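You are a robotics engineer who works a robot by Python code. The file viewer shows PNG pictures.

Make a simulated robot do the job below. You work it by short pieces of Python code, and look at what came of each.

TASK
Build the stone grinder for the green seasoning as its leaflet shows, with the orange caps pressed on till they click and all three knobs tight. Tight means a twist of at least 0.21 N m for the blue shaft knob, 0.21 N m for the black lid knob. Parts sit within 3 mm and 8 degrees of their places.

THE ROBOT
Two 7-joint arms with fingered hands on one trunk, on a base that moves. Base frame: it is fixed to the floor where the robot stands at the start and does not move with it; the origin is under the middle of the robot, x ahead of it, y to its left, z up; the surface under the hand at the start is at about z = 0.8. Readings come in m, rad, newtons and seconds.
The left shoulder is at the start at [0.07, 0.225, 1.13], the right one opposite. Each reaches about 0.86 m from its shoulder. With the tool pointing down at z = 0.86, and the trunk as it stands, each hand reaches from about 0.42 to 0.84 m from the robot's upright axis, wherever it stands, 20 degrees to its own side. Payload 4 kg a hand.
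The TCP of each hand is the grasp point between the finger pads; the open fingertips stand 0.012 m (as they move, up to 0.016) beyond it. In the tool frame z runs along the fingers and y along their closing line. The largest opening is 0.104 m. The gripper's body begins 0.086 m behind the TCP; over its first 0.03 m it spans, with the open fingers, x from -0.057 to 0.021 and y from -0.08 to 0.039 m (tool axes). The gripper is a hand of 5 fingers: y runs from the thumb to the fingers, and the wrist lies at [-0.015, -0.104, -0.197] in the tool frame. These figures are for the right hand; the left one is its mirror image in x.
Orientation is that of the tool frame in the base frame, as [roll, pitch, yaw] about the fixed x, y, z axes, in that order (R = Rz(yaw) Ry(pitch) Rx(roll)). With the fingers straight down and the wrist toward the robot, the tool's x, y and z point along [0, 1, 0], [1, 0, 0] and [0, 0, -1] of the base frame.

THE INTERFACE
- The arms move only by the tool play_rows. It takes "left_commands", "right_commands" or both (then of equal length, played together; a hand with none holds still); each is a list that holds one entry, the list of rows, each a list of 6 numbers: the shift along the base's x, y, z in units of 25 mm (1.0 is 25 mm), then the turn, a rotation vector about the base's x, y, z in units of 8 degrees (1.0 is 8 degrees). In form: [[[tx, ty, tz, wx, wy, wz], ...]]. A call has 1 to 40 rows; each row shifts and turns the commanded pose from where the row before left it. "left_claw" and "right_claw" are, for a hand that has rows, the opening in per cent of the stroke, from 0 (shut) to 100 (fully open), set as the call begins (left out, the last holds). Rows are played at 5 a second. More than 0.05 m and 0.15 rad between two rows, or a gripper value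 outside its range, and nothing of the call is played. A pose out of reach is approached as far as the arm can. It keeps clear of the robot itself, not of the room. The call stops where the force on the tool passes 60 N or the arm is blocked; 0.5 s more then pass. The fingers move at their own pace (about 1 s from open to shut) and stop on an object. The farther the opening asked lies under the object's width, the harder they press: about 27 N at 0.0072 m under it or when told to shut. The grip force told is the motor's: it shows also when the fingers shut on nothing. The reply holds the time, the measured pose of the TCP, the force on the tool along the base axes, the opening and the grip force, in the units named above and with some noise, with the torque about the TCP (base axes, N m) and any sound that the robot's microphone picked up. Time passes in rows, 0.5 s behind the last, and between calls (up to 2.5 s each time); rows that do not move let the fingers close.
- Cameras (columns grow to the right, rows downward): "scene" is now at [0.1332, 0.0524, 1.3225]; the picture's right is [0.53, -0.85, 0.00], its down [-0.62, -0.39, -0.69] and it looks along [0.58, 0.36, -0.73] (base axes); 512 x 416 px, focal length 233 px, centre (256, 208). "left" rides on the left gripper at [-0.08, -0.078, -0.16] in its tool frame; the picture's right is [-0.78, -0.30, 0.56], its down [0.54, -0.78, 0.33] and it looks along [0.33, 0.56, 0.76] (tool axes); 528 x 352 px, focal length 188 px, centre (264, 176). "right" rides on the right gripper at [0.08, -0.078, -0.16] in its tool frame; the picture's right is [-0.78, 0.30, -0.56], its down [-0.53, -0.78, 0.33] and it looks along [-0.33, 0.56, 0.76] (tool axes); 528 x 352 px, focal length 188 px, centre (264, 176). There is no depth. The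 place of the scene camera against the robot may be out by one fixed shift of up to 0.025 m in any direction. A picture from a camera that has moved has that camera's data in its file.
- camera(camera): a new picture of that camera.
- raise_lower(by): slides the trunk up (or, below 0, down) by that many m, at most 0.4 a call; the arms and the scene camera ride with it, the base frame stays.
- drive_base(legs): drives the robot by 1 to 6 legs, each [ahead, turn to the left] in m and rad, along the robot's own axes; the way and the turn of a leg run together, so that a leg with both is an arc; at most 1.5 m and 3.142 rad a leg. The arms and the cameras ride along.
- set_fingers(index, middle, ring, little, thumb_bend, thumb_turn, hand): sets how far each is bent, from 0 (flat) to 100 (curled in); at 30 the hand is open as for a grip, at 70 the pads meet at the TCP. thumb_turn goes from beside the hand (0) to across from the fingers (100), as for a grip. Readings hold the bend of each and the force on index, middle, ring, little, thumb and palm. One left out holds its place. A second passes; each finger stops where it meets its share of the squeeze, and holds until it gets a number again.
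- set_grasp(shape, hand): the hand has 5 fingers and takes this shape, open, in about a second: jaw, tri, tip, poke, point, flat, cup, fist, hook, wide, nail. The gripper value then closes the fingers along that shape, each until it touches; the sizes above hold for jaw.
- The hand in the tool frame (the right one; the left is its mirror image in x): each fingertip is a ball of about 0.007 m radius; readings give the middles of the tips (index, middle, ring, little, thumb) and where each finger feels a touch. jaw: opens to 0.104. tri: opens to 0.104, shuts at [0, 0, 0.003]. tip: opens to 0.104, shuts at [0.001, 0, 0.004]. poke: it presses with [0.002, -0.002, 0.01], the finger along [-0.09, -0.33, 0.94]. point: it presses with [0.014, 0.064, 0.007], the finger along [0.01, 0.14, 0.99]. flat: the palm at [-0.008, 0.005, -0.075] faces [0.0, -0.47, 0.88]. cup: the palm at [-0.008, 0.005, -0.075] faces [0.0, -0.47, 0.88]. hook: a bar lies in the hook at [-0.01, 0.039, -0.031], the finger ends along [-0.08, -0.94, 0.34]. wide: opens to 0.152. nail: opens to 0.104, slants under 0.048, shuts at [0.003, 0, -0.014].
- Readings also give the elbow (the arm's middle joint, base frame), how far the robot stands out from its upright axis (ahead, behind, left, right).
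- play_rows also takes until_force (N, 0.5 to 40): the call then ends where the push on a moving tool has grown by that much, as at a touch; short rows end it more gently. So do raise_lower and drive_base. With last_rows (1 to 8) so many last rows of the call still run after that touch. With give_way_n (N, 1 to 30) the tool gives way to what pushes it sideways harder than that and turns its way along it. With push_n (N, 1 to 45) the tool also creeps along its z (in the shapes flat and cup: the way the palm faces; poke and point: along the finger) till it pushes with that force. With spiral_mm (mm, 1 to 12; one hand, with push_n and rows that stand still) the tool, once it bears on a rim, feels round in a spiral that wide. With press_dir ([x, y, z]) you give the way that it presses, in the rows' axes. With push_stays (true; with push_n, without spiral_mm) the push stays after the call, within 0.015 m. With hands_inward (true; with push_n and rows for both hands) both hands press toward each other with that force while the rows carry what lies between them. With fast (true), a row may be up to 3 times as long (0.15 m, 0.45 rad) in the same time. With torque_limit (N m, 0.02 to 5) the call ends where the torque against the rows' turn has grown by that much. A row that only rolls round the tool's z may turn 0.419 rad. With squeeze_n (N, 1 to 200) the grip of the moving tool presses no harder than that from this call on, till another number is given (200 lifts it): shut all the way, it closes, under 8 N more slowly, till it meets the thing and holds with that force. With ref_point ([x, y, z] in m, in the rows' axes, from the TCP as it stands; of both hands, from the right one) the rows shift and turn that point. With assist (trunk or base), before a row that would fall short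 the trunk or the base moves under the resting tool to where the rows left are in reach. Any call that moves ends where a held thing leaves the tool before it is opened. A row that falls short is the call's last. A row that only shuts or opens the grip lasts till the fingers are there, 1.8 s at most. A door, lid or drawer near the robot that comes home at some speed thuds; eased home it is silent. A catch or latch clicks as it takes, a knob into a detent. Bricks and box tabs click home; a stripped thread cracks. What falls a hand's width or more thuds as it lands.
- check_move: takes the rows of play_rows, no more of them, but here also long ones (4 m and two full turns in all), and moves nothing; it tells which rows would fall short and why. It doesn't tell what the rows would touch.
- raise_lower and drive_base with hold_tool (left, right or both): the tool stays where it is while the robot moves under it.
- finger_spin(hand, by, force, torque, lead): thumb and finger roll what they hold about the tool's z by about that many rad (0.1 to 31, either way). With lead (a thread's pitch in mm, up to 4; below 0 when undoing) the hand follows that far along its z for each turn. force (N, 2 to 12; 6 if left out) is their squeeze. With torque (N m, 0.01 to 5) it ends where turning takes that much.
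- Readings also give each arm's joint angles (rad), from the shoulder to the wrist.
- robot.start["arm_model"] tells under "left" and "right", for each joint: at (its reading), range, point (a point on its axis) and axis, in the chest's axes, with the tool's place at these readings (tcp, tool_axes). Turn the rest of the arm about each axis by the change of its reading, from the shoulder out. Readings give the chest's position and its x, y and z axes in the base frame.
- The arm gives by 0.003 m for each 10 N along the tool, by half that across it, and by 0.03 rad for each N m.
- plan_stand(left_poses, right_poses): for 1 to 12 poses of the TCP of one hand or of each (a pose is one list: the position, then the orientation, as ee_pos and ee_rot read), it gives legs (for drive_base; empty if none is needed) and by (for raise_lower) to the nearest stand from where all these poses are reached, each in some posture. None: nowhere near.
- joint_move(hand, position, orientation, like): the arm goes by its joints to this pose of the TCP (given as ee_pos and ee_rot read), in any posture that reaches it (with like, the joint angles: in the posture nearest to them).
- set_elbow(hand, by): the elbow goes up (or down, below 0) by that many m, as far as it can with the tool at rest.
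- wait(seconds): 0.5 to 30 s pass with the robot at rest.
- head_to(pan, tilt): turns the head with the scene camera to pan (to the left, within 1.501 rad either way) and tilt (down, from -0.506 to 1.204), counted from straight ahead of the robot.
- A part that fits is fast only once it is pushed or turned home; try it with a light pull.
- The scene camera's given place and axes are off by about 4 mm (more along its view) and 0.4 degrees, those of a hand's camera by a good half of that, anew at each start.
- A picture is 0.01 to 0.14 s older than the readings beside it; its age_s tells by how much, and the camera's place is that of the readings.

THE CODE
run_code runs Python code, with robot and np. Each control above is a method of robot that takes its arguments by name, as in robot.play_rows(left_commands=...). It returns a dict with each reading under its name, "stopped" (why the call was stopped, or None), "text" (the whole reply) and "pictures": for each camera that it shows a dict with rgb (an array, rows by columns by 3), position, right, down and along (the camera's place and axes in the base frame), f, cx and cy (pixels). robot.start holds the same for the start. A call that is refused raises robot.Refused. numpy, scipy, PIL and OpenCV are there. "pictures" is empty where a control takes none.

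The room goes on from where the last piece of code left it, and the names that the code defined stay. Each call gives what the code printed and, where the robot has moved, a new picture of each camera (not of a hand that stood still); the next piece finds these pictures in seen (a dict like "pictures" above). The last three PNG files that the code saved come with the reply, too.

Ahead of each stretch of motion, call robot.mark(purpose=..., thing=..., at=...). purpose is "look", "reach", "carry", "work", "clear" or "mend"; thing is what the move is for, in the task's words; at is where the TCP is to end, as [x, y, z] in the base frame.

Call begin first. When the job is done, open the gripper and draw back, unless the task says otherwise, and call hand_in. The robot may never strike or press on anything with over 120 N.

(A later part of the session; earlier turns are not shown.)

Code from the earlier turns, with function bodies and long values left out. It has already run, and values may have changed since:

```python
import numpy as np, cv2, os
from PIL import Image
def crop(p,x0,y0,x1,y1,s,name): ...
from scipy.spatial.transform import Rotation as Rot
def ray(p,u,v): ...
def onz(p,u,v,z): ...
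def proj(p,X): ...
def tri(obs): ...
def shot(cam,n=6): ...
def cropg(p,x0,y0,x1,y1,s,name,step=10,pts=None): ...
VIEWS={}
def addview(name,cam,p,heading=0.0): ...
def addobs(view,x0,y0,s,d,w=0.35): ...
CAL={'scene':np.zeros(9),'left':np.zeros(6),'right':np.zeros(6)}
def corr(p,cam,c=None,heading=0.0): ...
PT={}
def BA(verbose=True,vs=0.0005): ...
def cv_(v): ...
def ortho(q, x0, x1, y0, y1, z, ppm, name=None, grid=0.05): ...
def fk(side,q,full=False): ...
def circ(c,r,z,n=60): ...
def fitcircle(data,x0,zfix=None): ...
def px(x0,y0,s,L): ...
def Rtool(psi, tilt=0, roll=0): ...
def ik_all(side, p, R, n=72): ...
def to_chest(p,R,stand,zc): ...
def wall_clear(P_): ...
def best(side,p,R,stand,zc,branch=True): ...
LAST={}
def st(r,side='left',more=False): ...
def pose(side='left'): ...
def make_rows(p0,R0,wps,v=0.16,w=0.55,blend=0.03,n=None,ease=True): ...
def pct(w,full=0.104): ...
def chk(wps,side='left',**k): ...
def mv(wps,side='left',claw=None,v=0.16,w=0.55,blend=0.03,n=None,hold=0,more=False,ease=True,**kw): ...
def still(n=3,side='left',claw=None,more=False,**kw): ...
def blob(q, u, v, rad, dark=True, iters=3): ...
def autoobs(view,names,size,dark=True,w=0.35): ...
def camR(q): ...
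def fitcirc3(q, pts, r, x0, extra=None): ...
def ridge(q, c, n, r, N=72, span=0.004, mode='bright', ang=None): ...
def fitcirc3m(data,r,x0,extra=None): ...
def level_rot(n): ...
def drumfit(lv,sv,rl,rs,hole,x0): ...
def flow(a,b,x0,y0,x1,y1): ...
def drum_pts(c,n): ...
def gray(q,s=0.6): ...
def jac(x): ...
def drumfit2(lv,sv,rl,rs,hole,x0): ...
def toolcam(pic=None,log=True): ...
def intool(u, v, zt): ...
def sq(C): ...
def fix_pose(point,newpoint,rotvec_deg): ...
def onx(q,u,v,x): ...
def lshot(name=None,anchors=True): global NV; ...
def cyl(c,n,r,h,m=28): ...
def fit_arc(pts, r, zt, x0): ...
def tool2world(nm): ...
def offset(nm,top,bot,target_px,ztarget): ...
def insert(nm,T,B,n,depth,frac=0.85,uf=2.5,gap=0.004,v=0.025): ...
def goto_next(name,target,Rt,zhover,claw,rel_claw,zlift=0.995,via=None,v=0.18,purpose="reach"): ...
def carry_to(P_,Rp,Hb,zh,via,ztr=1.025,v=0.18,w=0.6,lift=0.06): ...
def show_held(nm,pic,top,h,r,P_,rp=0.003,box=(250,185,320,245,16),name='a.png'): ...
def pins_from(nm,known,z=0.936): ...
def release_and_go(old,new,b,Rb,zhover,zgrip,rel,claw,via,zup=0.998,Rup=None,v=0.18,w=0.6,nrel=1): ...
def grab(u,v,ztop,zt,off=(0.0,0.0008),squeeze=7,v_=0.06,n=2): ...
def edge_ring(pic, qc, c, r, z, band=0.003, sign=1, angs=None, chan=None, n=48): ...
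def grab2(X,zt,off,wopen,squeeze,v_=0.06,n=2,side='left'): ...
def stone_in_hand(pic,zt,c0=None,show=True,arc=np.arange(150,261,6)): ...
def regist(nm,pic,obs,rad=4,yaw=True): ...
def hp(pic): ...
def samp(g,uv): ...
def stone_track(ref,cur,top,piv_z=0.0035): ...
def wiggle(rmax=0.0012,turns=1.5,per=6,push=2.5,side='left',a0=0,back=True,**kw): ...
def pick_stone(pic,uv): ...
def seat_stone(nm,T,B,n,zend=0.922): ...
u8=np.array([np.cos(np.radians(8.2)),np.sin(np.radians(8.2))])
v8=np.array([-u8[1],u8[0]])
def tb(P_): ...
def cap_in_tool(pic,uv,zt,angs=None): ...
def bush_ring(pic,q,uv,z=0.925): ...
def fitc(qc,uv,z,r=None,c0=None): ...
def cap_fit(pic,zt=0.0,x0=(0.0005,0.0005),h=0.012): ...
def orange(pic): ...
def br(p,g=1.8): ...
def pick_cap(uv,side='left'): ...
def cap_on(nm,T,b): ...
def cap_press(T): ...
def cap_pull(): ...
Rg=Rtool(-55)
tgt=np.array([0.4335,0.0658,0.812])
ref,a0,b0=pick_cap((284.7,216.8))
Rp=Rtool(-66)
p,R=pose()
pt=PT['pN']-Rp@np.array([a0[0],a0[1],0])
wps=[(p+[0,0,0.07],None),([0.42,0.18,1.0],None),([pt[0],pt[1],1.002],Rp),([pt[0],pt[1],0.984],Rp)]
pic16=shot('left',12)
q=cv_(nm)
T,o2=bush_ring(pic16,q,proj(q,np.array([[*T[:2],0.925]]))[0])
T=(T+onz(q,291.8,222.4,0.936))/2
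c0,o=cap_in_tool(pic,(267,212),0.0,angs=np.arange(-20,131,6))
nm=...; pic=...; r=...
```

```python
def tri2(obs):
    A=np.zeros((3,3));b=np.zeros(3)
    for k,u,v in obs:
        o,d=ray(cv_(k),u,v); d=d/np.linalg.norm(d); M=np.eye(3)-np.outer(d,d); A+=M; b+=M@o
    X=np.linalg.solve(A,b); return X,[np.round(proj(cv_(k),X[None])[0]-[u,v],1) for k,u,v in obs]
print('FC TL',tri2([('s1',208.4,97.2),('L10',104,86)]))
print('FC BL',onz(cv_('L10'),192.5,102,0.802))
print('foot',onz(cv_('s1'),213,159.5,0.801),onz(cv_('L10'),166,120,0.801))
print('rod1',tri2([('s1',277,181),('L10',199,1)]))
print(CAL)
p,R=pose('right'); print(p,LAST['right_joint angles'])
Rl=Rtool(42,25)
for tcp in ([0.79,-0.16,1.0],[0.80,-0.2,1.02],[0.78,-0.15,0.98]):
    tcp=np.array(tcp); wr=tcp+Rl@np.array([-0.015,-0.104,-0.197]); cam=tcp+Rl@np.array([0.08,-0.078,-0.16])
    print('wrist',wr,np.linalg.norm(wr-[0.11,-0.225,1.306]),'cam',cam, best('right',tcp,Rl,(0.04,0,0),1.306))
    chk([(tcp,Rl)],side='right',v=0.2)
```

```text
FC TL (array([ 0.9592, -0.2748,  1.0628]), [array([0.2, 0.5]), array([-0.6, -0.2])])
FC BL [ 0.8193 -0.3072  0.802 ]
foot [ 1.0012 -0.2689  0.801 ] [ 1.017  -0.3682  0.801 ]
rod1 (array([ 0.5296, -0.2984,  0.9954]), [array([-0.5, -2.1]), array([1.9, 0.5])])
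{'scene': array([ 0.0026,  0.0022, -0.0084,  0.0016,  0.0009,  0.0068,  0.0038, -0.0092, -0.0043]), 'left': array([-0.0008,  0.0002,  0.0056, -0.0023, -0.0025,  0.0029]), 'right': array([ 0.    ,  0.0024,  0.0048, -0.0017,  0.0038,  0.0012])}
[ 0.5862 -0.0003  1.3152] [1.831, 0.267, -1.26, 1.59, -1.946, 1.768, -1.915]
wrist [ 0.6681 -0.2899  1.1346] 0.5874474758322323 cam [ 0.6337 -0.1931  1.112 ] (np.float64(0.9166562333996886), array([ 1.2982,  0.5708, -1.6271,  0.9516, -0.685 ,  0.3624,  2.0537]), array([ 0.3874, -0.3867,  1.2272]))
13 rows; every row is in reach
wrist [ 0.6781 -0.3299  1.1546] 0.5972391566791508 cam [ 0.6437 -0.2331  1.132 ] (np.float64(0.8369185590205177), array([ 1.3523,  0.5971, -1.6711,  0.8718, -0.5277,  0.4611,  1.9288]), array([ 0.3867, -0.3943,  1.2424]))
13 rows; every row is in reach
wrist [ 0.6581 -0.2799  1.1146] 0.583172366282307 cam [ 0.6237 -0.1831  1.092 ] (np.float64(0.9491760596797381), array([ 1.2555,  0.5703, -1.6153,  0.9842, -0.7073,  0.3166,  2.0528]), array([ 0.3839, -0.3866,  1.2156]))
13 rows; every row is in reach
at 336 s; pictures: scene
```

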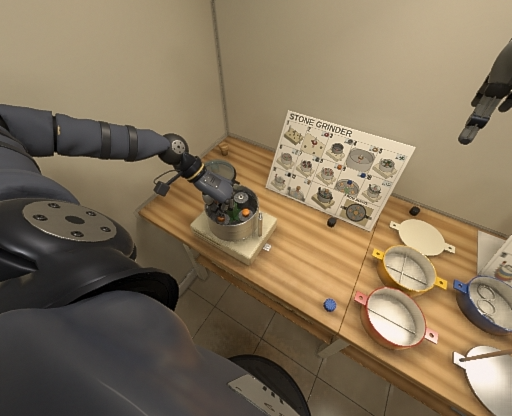

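```python
def mv2(wl,wr,v=0.18,w=0.6,blend=0.025,lclaw=None,rclaw=None,check=True,**kw):
    pl,Rl=pose('left'); pr,Rr=pose('right')
    n=max(len(make_rows(pl,Rl,wl,v,w,blend)),len(make_rows(pr,Rr,wr,v,w,blend)))
    a=dict(left_commands=[make_rows(pl,Rl,wl,v,w,blend,n)],right_commands=[make_rows(pr,Rr,wr,v,w,blend,n)])
    t=robot.check_move(**a)['text'].split('\n')[0]; print(n,t[:400])
    if check=='only': return
    if check: assert 'every row is in reach' in t
    if lclaw is not None: a['left_claw']=lclaw
    if rclaw is not None: a['right_claw']=rclaw
    r=robot.play_rows(**a,**kw); st(r,'left',True); st(r,'right',True); return r
p,R=pose()
robot.mark(purpose='look',thing='fourth orange cap',at=[0.56,-0.40,1.25])
r=mv2([(p+[0,0,0.06],None),([0.43,0.36,1.07],Rtool(-50))],[([0.56,-0.40,1.25],Rtool(-52))],v=0.2,lclaw=pct(0.032))
pr=shot('right',12); addview('R3','right',pr); cropg(pr,0,0,528,352,2.7,'a.png',50)
pl=shot('left',8); cropg(pl,0,0,528,352,2.5,'b.png',50)
```

```text
13 every row is in reach
t 339.5 stop None pos [0.43, 0.3611, 1.0564] rot [3.137, 0.002, 0.694] F [0.2, 0.1, 0.5] T [0.01, 0.0, -0.01] w 0.0327 gf 0.1 ff [0.0, 0.0, 0.0, 0.1, 0.0, 0.0]
    left joints allow a turn about the tool's z of : [2.967, -2.793]
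    right joints allow a turn about the tool's z of : [1.571, -1.047]
   q [0.763, 1.726, -1.028, 2.105, 1.95, -0.737, -0.691] elbow [0.0935, 0.5547, 1.3415] chest [0.0399, 0.0004, 1.3077] 
   bend [57.0, 93.0, 95.0, 96.0, 57.0, 100.0] tips [[-0.0002, 0.023, 0.0038], [0.0095, -0.0042, -0.0462], [0.0248, -0.007, -0.0549], [0.0358, -0.0079, -0.0621], [-0.0007, -0.0237, 0.0034]]
t 339.5 stop None pos [0.5623, -0.3975, 1.2484] rot [-3.141, -0.003, 0.664] F [-0.3, 0.3, -0.6] T [-0.01, -0.03, -0.02] w 0.1037 gf 0.0 ff [0.1, 0.0, 0.0, 0.0, 0.0, 0.0]
    left joints allow a turn about the tool's z of : [2.967, -2.793]
    right joints allow a turn about the tool's z of : [1.571, -1.047]
   q [1.897, 1.14, -1.538, 1.869, -2.009, 1.845, -1.66] elbow [0.2594, -0.5166, 1.3569] chest [0.0399, 0.0004, 1.3077] 
   bend [30.0, 30.0, 30.0, 30.0, 30.0, 97.0] tips [[0.0058, 0.0581, 0.0038], [-0.0115, 0.0589, 0.0039], [-0.0278, 0.0597, -0.0006], [-0.0433, 0.0566, -0.0191], [-0.0002, -0.0593, 0.0024]]
at 339 s; pictures: scene, right, left, a.png, b.png
```

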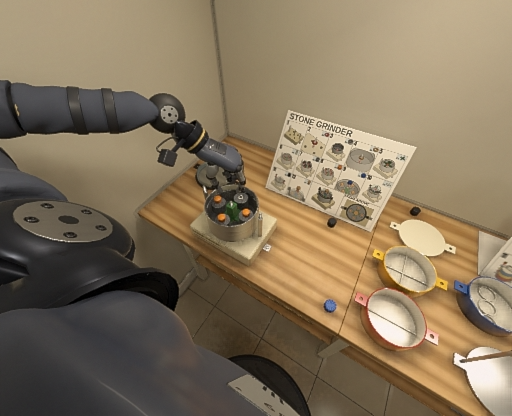

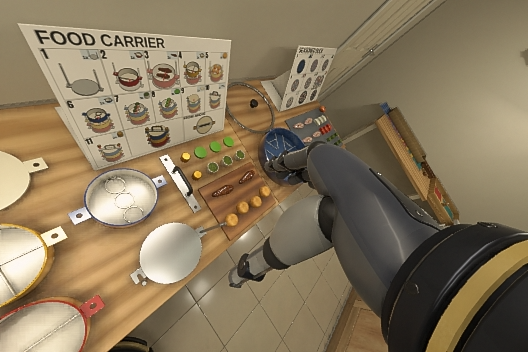

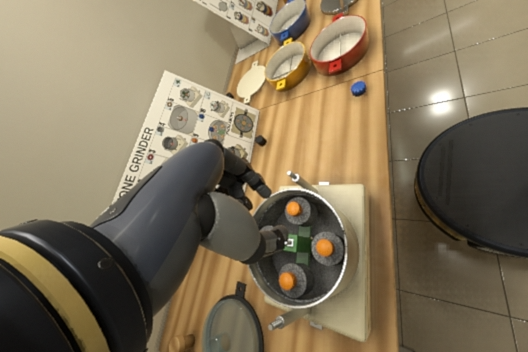

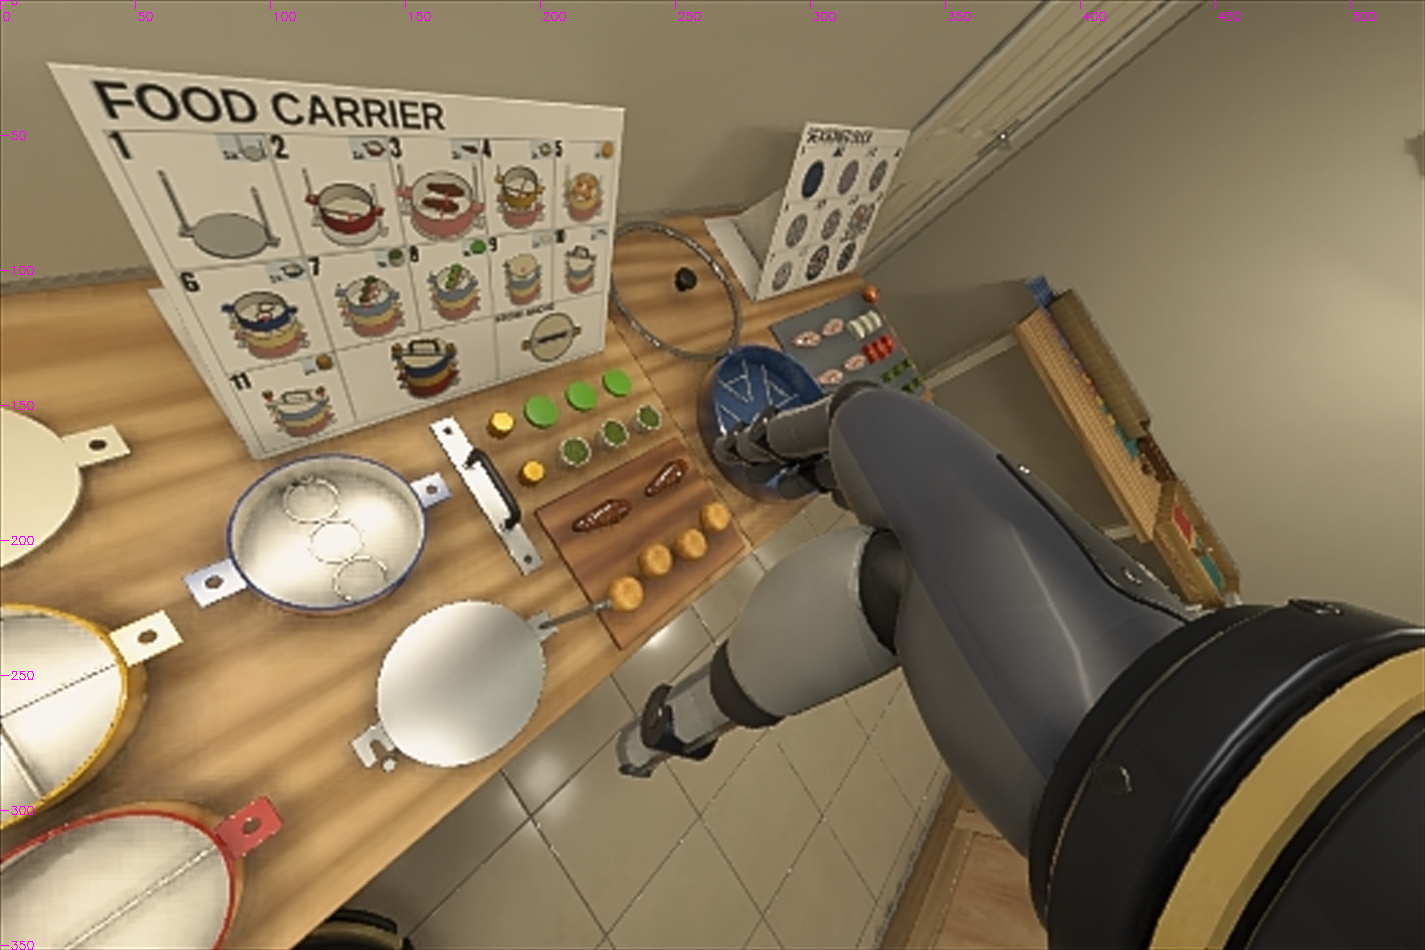

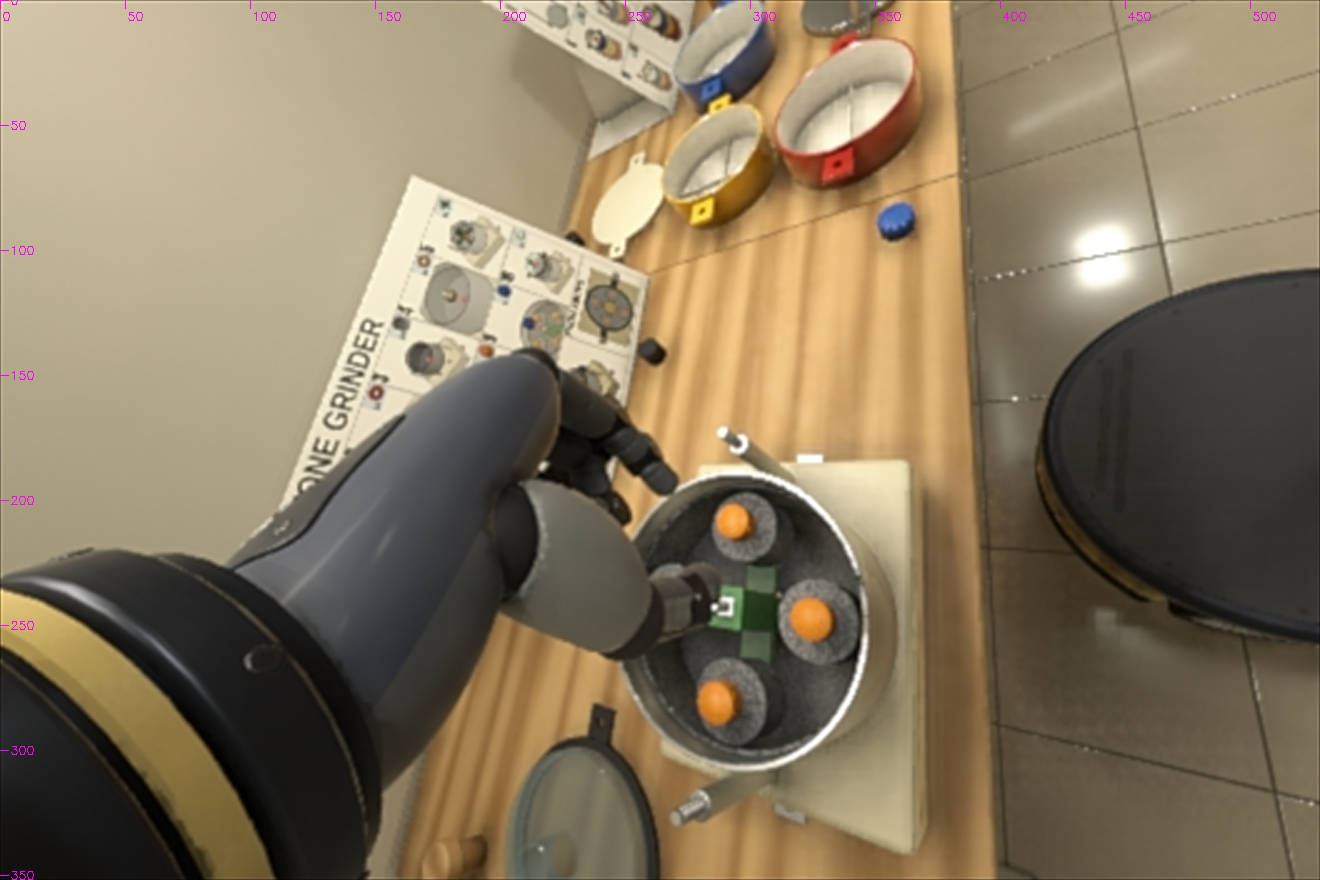

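```python
ks=['l29','l30','l31','l32','l33','l34']
for k in ks: print(k,VIEWS[k]['p']['position'])
t=[cropg(VIEWS[k]['p'],0,0,528,352,1.35,None,100) for k in ks]
Image.fromarray(np.vstack([np.hstack(t[0:2]),np.hstack(t[2:4]),np.hstack(t[4:6])])).save('a.png')
cropg(pr,190,30,370,190,7.5,'b.png',20)
```

```text
l29 [0.3924 0.2994 1.0877]
l30 [0.424  0.3371 1.1701]
l31 [0.5642 0.339  1.1689]
l32 [0.7308 0.4748 1.0507]
l33 [0.7327 0.4767 1.0027]
l34 [0.7328 0.4766 1.0027]
at 339 s; pictures: a.png, b.png
```

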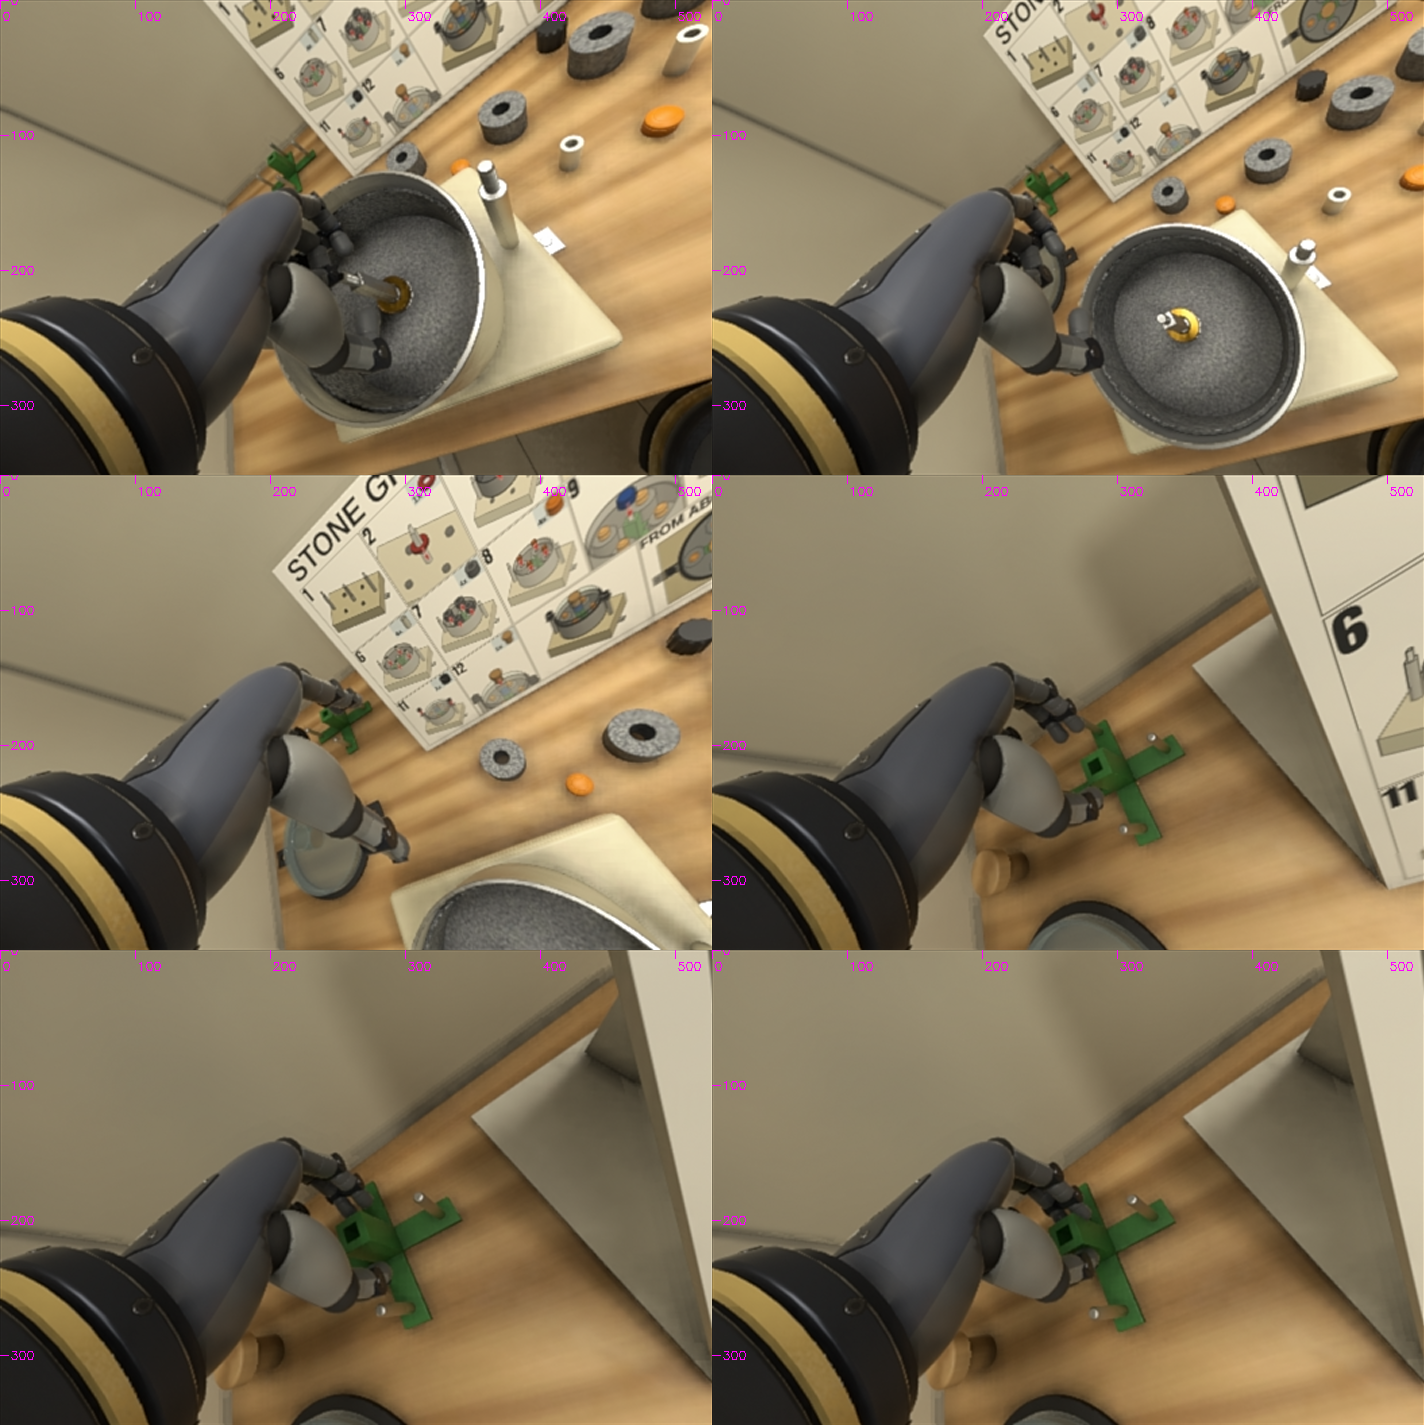

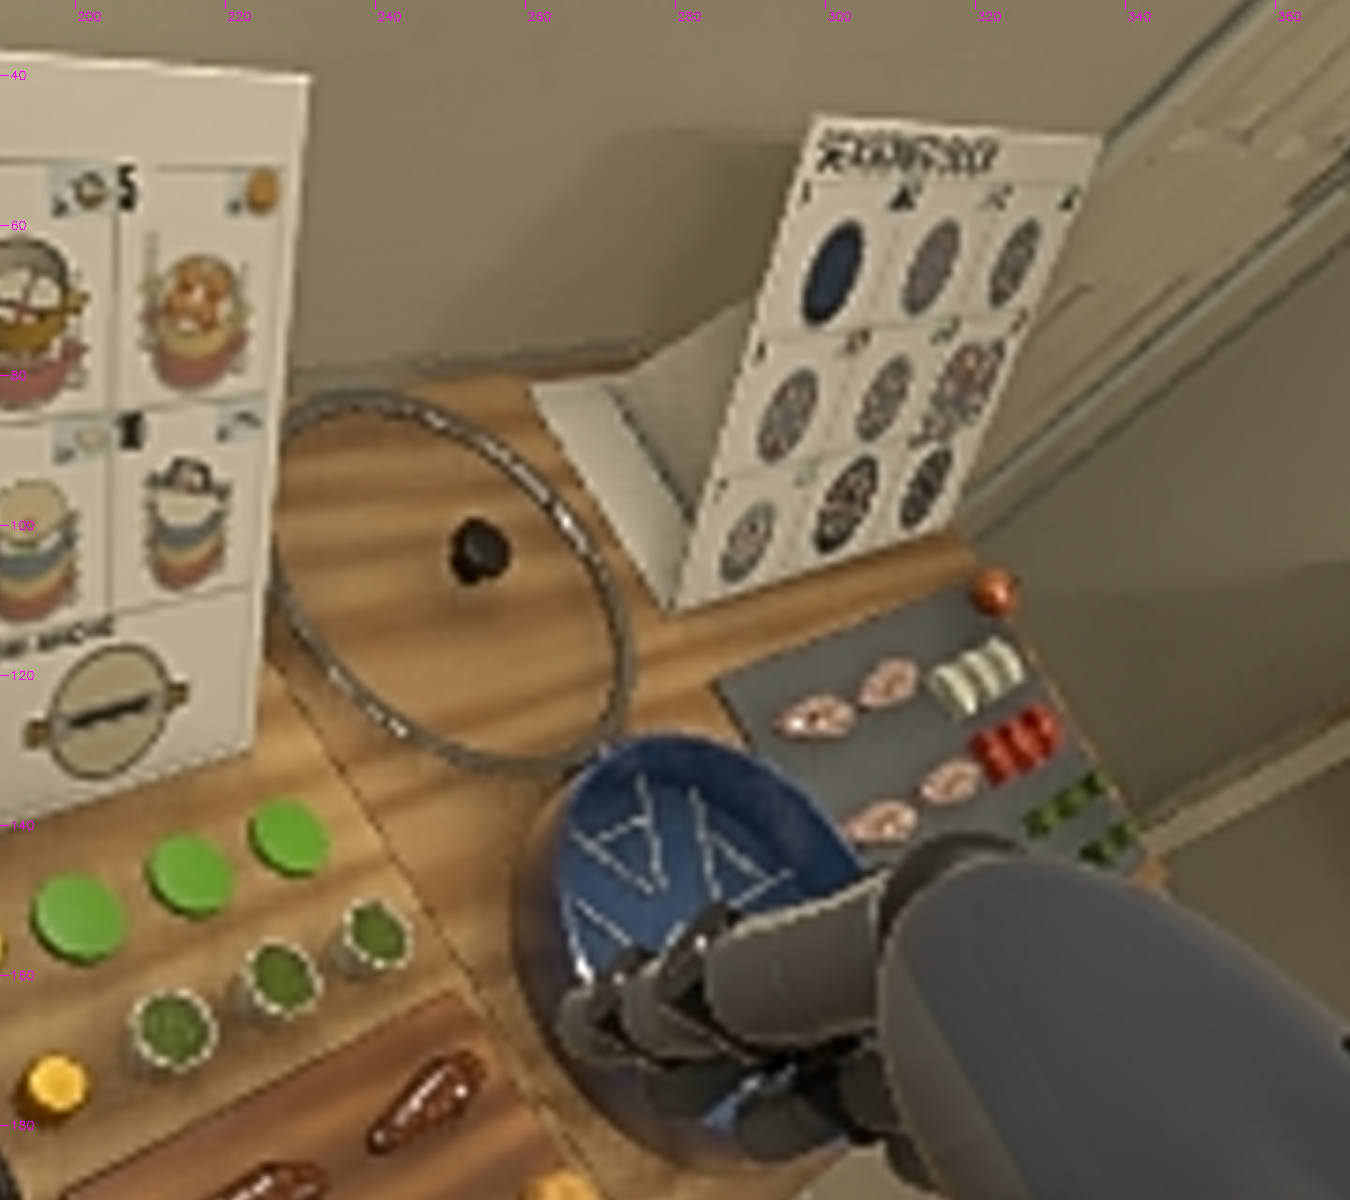

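```python
addview('Lq','left',pl)
xs=np.arange(0.25,1.25,0.004); ys=np.arange(-1.65,0.88,0.004); X,Y=np.meshgrid(xs,ys,indexing='ij'); Pw=np.stack([X.ravel(),Y.ravel(),np.full(X.size,0.8)],1)
cnt=np.zeros(X.size); best_res=np.full(X.size,1e9); col=np.zeros((X.size,3),np.uint8)
for k,V in VIEWS.items():
    q=cv_(k); im=V['p']['rgb']; H,W=im.shape[:2]
    d=Pw-q['position']; z=d@np.array(q['along']); ok=z>0.05
    uv=np.full((X.size,2),-1.); uv[ok]=proj(q,Pw[ok]); ok&=(uv[:,0]>1)&(uv[:,0]<W-1)&(uv[:,1]>1)&(uv[:,1]<H-1)
    hsv=cv2.cvtColor(im,cv2.COLOR_RGB2HSV); wood=(hsv[...,0]>=10)&(hsv[...,0]<=20)&(hsv[...,1]>92)&(hsv[...,1]<178)&(hsv[...,2]>70)
    wood=cv2.erode(wood.astype(np.uint8),np.ones((2,2)))>0
    iu=uv[ok].astype(int); w=wood[iu[:,1],iu[:,0]]; idx=np.nonzero(ok)[0][w]; cnt[idx]+=1
    res=np.linalg.norm(d[idx],axis=1)**2/np.abs(d[idx,2])/q['f']; b=res<best_res[idx]; best_res[idx[b]]=res[b]; col[idx[b]]=im[iu[w][b][:,1],iu[w][b][:,0]]
M=col.reshape(*X.shape,3).copy(); M[cnt.reshape(X.shape)==0]=(0,0,160)
M=M[::-1,::-1]
Image.fromarray(cv2.resize(M[:,:330],None,fx=4,fy=4,interpolation=cv2.INTER_NEAREST)).save('a.png')
Image.fromarray(cv2.resize(M[:,300:],None,fx=4,fy=4,interpolation=cv2.INTER_NEAREST)).save('b.png')
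```

```text
at 339 s; pictures: a.png, b.png
```

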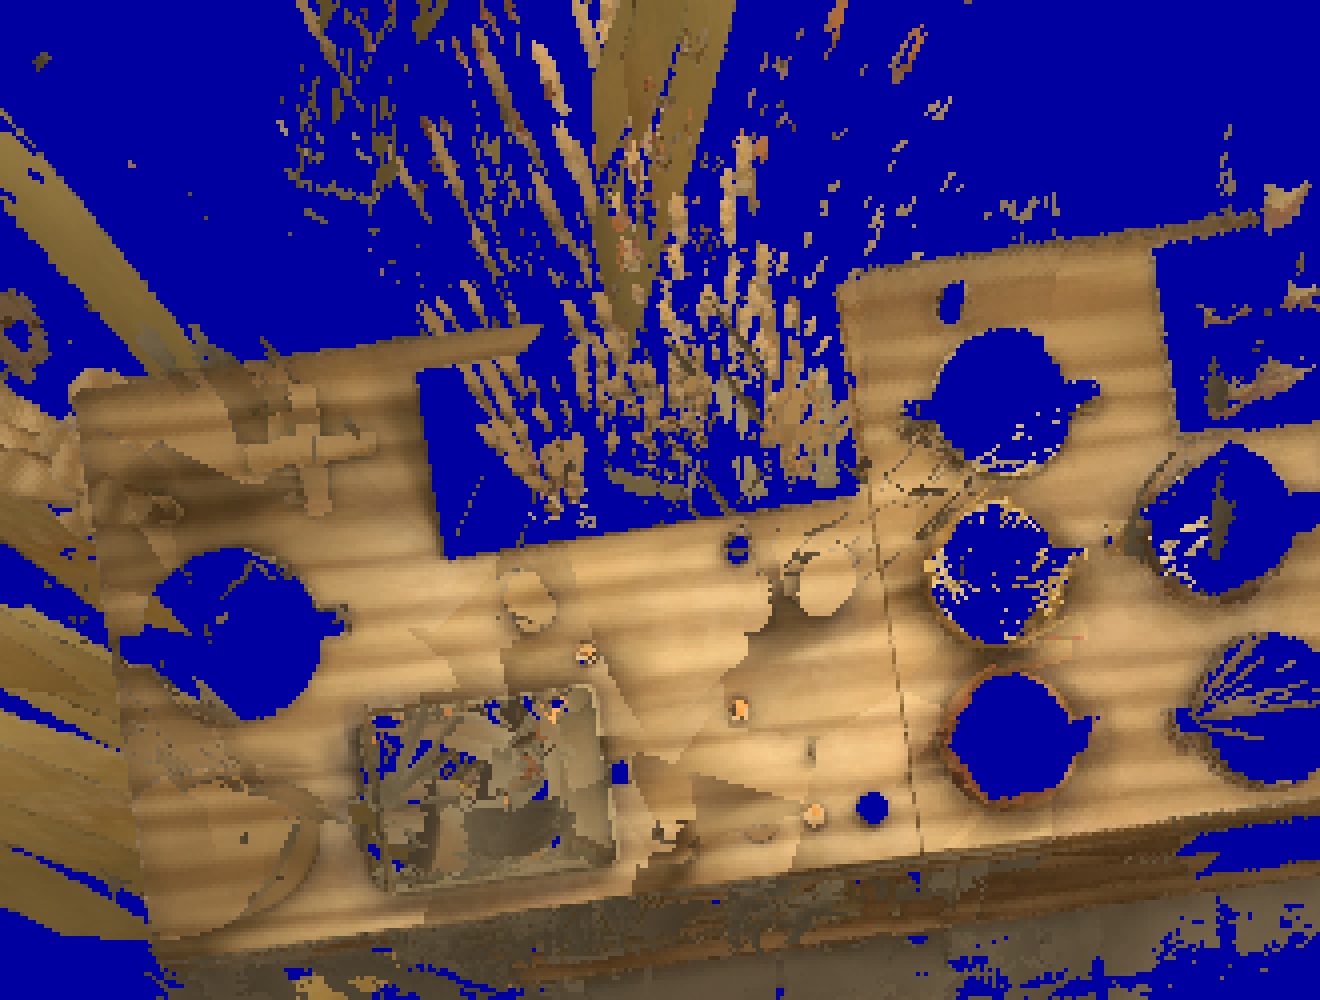

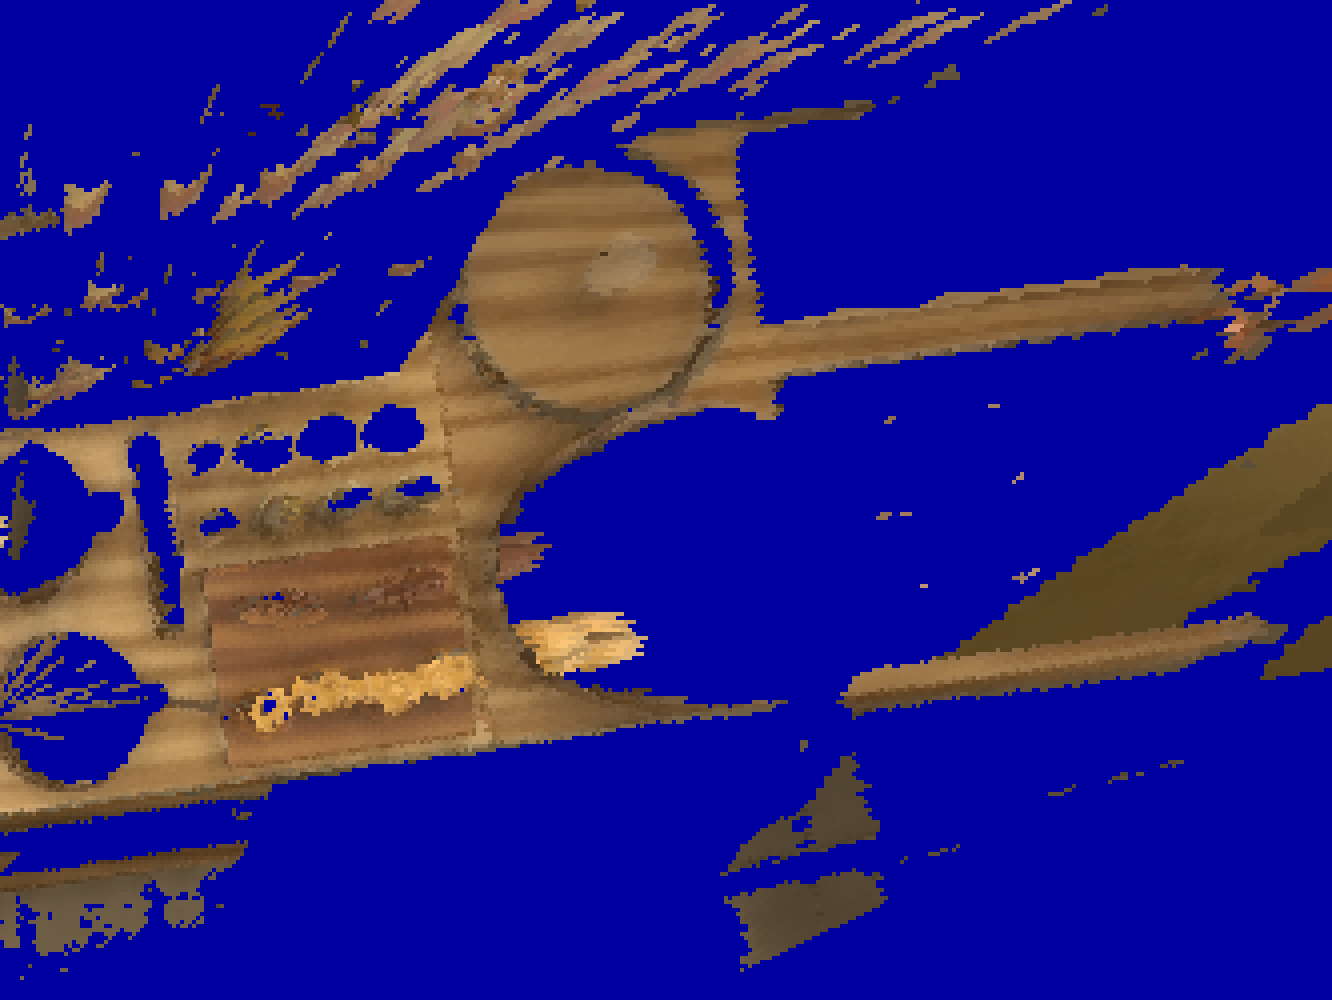

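```python
BR,TR,BL_,TL_=PT['lfBR'],PT['lfTR'],PT['lfBL'],PT['lfTL']
FC=[np.array([0.8193,-0.3072,0.802]),np.array([0.9592,-0.2748,1.063])]
def dist_quad(P_,a,b,c):  # a corner, b and c neighbours
    e1=b-a;e2=c-a; s=np.clip((P_-a)@e1/(e1@e1),0,1); t=np.clip((P_-a)@e2/(e2@e2),0,1)
    return np.linalg.norm(P_-(a+s[:,None]*e1+t[:,None]*e2),axis=1)
gx,gy,gz=np.meshgrid([-0.05,-0.017,0.016],[-0.045,0,0.04],[-0.12,-0.08,-0.04]); HP=np.c_[gx.ravel(),gy.ravel(),gz.ravel(),np.full(27,0.009)]
HP=np.vstack([HP,[[0,0.025,0.004,0.008],[0,-0.025,0.004,0.008],[-0.015,-0.104,-0.197,0.045],[-0.015,-0.06,-0.15,0.045],[0.083,-0.084,-0.168,0.03],[0.04,-0.09,-0.18,0.015]]])
def clearance(p,R,side='right'):
    H=HP.copy()
    if side=='left': H[:,0]*=-1
    W=p+H[:,:3]@R.T; r=H[:,3]
    d=[(0.985-0.156*(W[:,1]+0.07)-W[:,0])*0.988-r, dist_quad(W,BR,BL_,TR)-r, dist_quad(W,FC[0],FC[0]+[0.06,-0.41,0],FC[1])-r, W[:,2]-0.80-r]
    return [float(x.min()) for x in d]
CA=np.array([[-0.78,0.30,-0.56],[-0.53,-0.78,0.33],[-0.33,0.56,0.76]])
n_=np.cross(BL_-BR,TR-BR); n_/=np.linalg.norm(n_)
tg=np.array([[*(BR[:2]+u8*a+v8*b),0.808] for a in (0.06,0.1,0.14,0.18,0.2) for b in (0.02,0.06,0.1,0.14,0.18,0.2)])
def visible(p,R):
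    c=p+R@np.array([0.08,-0.078,-0.16]); d=(tg-c)@R@CA.T; u=264+188*d[:,0]/d[:,2]; v=176+188*d[:,1]/d[:,2]
    ok=(d[:,2]>0.05)&(u>8)&(u<520)&(v>8)&(v<345)&((u<228)|(v<135))
    t=((BR-c)@n_)/((tg-c)@n_); Xs=c+t[:,None]*(tg-c); s=(Xs-BR)@(BL_-BR)/np.linalg.norm(BL_-BR)**2; h=(Xs-BR)@(TR-BR)/np.linalg.norm(TR-BR)**2
    return ok&~((t>0)&(t<1)&(s>-0.01)&(h<1.02))
stand=(0.137,0.02,0.40); sh=np.array([0.137,0.02,1.3])+Rot.from_euler('z',0.4).as_matrix()@[0.07,-0.225,0]
cands=[]
for psi in range(20,101,10):
  for tilt in range(0,61,10):
    for roll in range(-40,41,20):
      R=Rtool(psi,tilt,roll)
      for x in np.arange(0.84,0.95,0.02):
        for y in (-0.2,-0.16,-0.12,-0.08):
          for z in (0.88,0.92,0.96):
            p=np.array([x,y,z]); w=p+R@np.array([-0.015,-0.104,-0.197])
            if np.linalg.norm(w-sh)>0.605: continue
            vis=visible(p,R).sum()
            if vis<15: continue
            cl=min(clearance(p,R))
            if cl>0.022: cands.append((vis,psi,tilt,roll,x,y,z,cl))
cands.sort(key=lambda a:(-a[0],abs(a[3])+abs(a[1]-20)*0.5+abs(a[2]-15)*0.5)); print(len(cands))
for c in cands[:12]:
    b=best('right',np.array(c[4:7]),Rtool(*c[1:4]),stand,1.3); print(np.round(c,3),None if b is None else (round(b[0],2),b[2]))
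```

```text
2930
[ 27.     90.     10.    -40.      0.9    -0.2     0.88    0.023] None
[ 27.     90.     10.    -40.      0.92   -0.16    0.88    0.044] None
[ 27.     90.     10.    -40.      0.92   -0.12    0.88    0.046] None
[ 27.     90.     20.    -40.      0.9    -0.16    0.88    0.047] None
[ 27.     90.     20.    -40.      0.92   -0.16    0.92    0.042] None
[ 27.     90.     20.    -40.      0.94   -0.16    0.96    0.034] None
[ 27.    100.     10.    -40.      0.9    -0.2     0.92    0.025] None
[ 27.    100.     10.    -40.      0.92   -0.12    0.92    0.049] None
[ 27.    100.     10.    -40.      0.94   -0.12    0.96    0.029] None
[ 27.    100.      0.    -40.      0.9    -0.2     0.88    0.033] None
[ 27.    100.      0.    -40.      0.92   -0.2     0.92    0.029] None
[ 27.    100.      0.    -40.      0.92   -0.16    0.92    0.056] None
at 339 s; pictures: none, as the robot has not moved
```

```python
stand=(0.137,0.02,23)
cands.sort(key=lambda a:(-a[0]+0.06*(abs(a[3])+abs(a[1]-20)+abs(a[2]-15))))
k=0
for c in cands[:400]:
    b=best('right',np.array(c[4:7]),Rtool(*c[1:4]),stand,1.28)
    if b is None or b[0]<0.15: continue
    print(np.round(c,3),round(b[0],2),b[1].round(2),b[2]); k+=1
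    if k>10: break
for psi,tilt in ((20,15),(20,12),(15,12),(10,10),(25,15),(20,20)):
    R=Rtool(psi,tilt); p=np.array([0.9385,-0.067,0.818]); b=best('right',p,R,stand,1.25); print(psi,tilt,np.round(clearance(p,R),3),None if b is None else (round(b[0],2),b[1].round(2),b[2]))
```

```text
[25.    20.     0.    20.     0.9   -0.16   0.88   0.027] 0.54 [1.32 0.17 1.99 0.9  2.32 1.18 1.87] [ 0.6036 -0.1058  1.193 ]
[24.    40.    20.     0.     0.92  -0.16   0.88   0.023] 0.95 [ 1.03  1.03 -1.56  0.98 -0.23  0.31  1.64] [ 0.5433 -0.3491  1.1849]
[24.    20.    10.    20.     0.9   -0.16   0.88   0.028] 0.71 [ 1.21  1.05 -1.86  1.01 -0.22  0.31  2.19] [ 0.5519 -0.3488  1.2114]
[24.    20.    10.    20.     0.92  -0.16   0.92   0.022] 0.64 [ 1.34  1.05 -1.92  0.99 -0.35  0.37  2.36] [ 0.5583 -0.3459  1.231 ]
[24.    40.    30.     0.     0.92  -0.16   0.88   0.028] 0.93 [ 0.94  1.04 -1.53  0.97  0.45  0.39  0.97] [ 0.5341 -0.354   1.1716]
[24.    50.    10.     0.     0.9   -0.16   0.88   0.032] 0.89 [ 1.12  1.01 -1.61  0.93 -0.64  0.53  1.93] [ 0.5539 -0.3397  1.1962]
[24.    50.    20.     0.     0.9   -0.16   0.88   0.031] 0.9 [ 1.04  1.04 -1.58  0.94 -0.17  0.5   1.49] [ 0.5426 -0.3509  1.1867]
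[24.    20.     0.    20.     0.88  -0.16   0.88   0.034] 0.52 [1.35 0.11 2.01 1.03 2.34 1.23 1.8 ] [ 0.6016 -0.088   1.1989]
[24.    20.     0.    20.     0.9   -0.16   0.92   0.029] 0.53 [1.41 0.13 1.97 1.   2.27 1.24 1.87] [ 0.6075 -0.0921  1.2211]
[24.    20.     0.    20.     0.9   -0.12   0.88   0.026] 0.49 [1.36 0.09 2.03 0.95 2.3  1.13 1.87] [ 0.5999 -0.0784  1.2016]
[24.   30.   10.   20.    0.88 -0.16  0.88  0.03] 0.83 [ 1.06  1.06 -1.59  0.97 -0.43  0.51  2.17] [ 0.5408 -0.356   1.1927]
20 15 [-0.001  0.046  0.136 -0.   ] (np.float64(0.37), array([ 0.79,  0.74, -1.  ,  1.02, -2.5 ,  0.43, -2.58]), array([ 0.5451, -0.2802,  1.0784]))
20 12 [-0.003  0.043  0.136  0.001] (np.float64(0.49), array([ 1.03,  0.78, -1.47,  0.99, -2.37,  0.36, -2.36]), array([ 0.5716, -0.2777,  1.1243]))
15 12 [0.001 0.031 0.144 0.001] (np.float64(0.33), array([ 1.02,  0.77, -1.45,  1.02, -2.53,  0.44, -2.15]), array([ 0.5715, -0.2756,  1.1222]))
10 10 [0.003 0.018 0.152 0.002] (np.float64(0.35), array([ 1.26,  0.73, -1.91,  1.01, -2.51,  0.44, -1.78]), array([ 0.594 , -0.2556,  1.1643]))
25 15 [-0.005  0.058  0.127 -0.   ] (np.float64(0.51), array([ 1.01,  0.8 , -1.47,  0.98, -2.29,  0.24, -2.5 ]), array([ 0.5682, -0.284 ,  1.1229]))
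20 20 [ 0.003  0.051  0.134 -0.002] (np.float64(0.21), array([ 0.65,  0.7 , -0.77,  1.05, -2.65,  0.39, -2.61]), array([ 0.5246, -0.2797,  1.0509]))
at 339 s; pictures: none, as the robot has not moved
```

```python
robot.mark(purpose='look',thing='fourth orange cap',at=[0.90,-0.16,0.89])
r=robot.drive_base(legs=[[0.10,0.40]]); st(r,'left',True); st(r,'right',True); print(r['robot x, y, heading'])
r=robot.head_to(pan=-0.05,tilt=0.82); st(r,'right')
r=robot.set_grasp(shape='tip',hand='right'); st(r,'right',True)
Rl=Rtool(45,20)
wps=[([0.86,-0.16,1.04],Rtool(25,15)),([0.90,-0.16,0.90],Rl)]
chk(wps,side='right',v=0.16)
ps=shot('scene',6); cropg(ps,0,0,512,416,2.5,'a.png',50)
```

```text
t 341.5 stop None pos [0.3552, 0.503, 1.0551] rot [3.135, 0.011, 1.103] F [0.4, 0.0, -0.3] T [-0.03, -0.01, -0.01] w 0.0327 gf 0.1 ff [0.0, 0.0, 0.0, 0.0, 0.0, 0.0]
   q [0.761, 1.724, -1.028, 2.103, 1.953, -0.735, -0.684] elbow [-0.0293, 0.5528, 1.3412] chest [0.1384, 0.0205, 1.3083] 
   bend [57.0, 93.0, 95.0, 96.0, 57.0, 100.0] tips [[-0.0004, 0.023, 0.004], [0.0095, -0.0042, -0.0462], [0.0248, -0.007, -0.0549], [0.0358, -0.0079, -0.0621], [-0.0007, -0.0237, 0.0034]]
t 341.5 stop None pos [0.7749, -0.1395, 1.2465] rot [-3.14, 0.001, 1.069] F [-0.3, 0.5, 0.1] T [0.0, 0.0, -0.02] w 0.1037 gf 0.0 ff [0.1, 0.0, 0.0, 0.1, 0.0, 0.1]
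   q [1.895, 1.138, -1.538, 1.868, -2.009, 1.845, -1.663] elbow [0.5399, -0.3706, 1.3587] chest [0.1384, 0.0205, 1.3083] 
   bend [30.0, 30.0, 30.0, 30.0, 30.0, 97.0] tips [[0.0058, 0.0581, 0.0038], [-0.0115, 0.0589, 0.0039], [-0.0278, 0.0597, -0.0006], [-0.0433, 0.0566, -0.0191], [-0.0002, -0.0593, 0.0024]]
[0.1373, 0.019, 0.399]
t 343.0 stop None pos [0.7749, -0.1422, 1.2473] rot [-3.14, -0.001, 1.069] F [0.4, 0.2, -0.9] T [-0.01, 0.01, -0.01] w 0.1037 gf 0.1 ff [0.0, 0.0, 0.1, 0.1, 0.0, 0.1]
t 343.9 stop None pos [0.7748, -0.1421, 1.2474] rot [-3.14, 0.001, 1.069] F [0.4, 0.2, 0.3] T [0.01, -0.03, 0.01] w 0.1036 gf 0.1 ff [0.0, 0.1, 0.0, 0.0, 0.0, 0.0]
   q [1.895, 1.138, -1.538, 1.866, -2.009, 1.845, -1.662] elbow [0.5399, -0.3706, 1.3587] chest [0.137, 0.0203, 1.3068] 
   bend [31.0, 92.0, 94.0, 93.0, 30.0, 97.0] tips [[0.0006, 0.0579, 0.0034], [-0.0089, -0.0036, -0.0448], [-0.0246, -0.0072, -0.0531], [-0.0369, -0.0093, -0.0572], [-0.0002, -0.0593, 0.0024]]
16 rows; every row is in reach
at 344 s; pictures: scene, right, left, a.png
```

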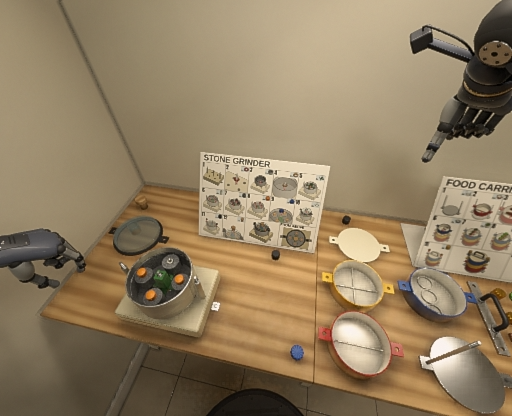

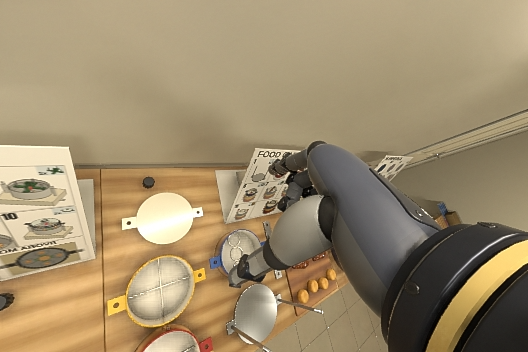

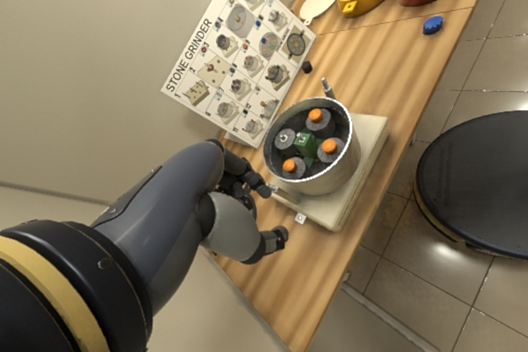

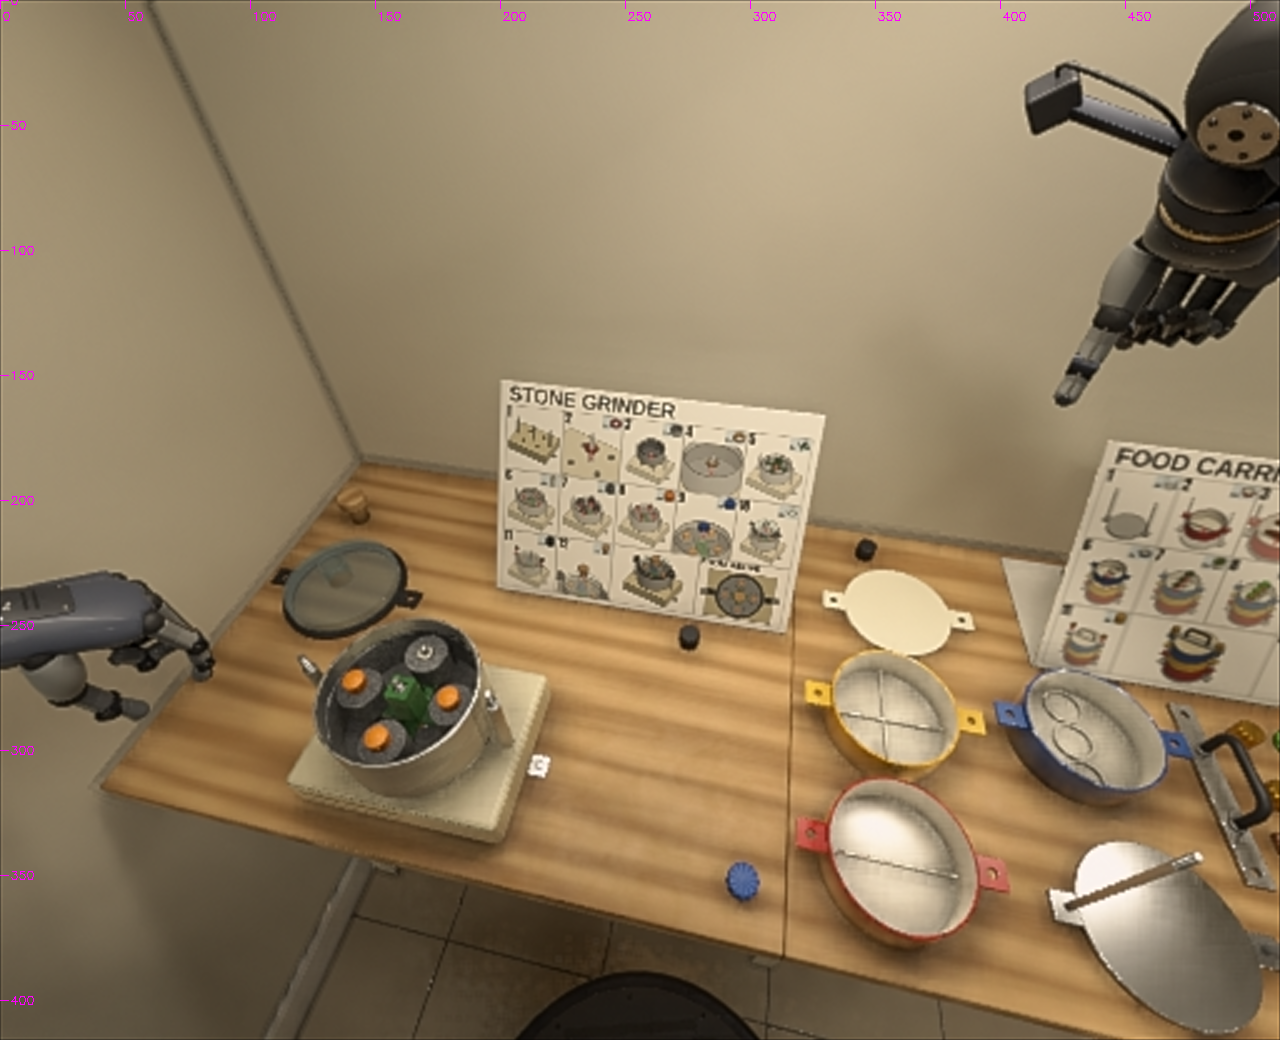

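```python
pr=shot('right',12); addview('R4','right',pr); q=cv_('R4')
cropg(pr,60,140,240,280,7.5,'a.png',10,pts=proj(q,np.array([PT['bk2'],PT['lfBR'],PT['lfTR'],[0.985,-0.07,0.8],[1.0,-0.166,0.8],[0.97,0.026,0.8]])))
def path_clear(wps,side='right',**k):
    p0,R0=pose(side); rows=make_rows(p0,R0,wps,**k); p=p0.copy(); R=R0.copy(); out=[]
    for r_ in rows:
        p=p+np.array(r_[:3])*0.025; R=Rot.from_rotvec(np.array(r_[3:])*np.radians(8)).as_matrix()@R; out.append(clearance(p,R,side))
    return np.round(np.min(out,0),3)
print(path_clear(wps,v=0.16))
```

```text
[0.04  0.163 0.037 0.08 ]
at 344 s; pictures: a.png
```

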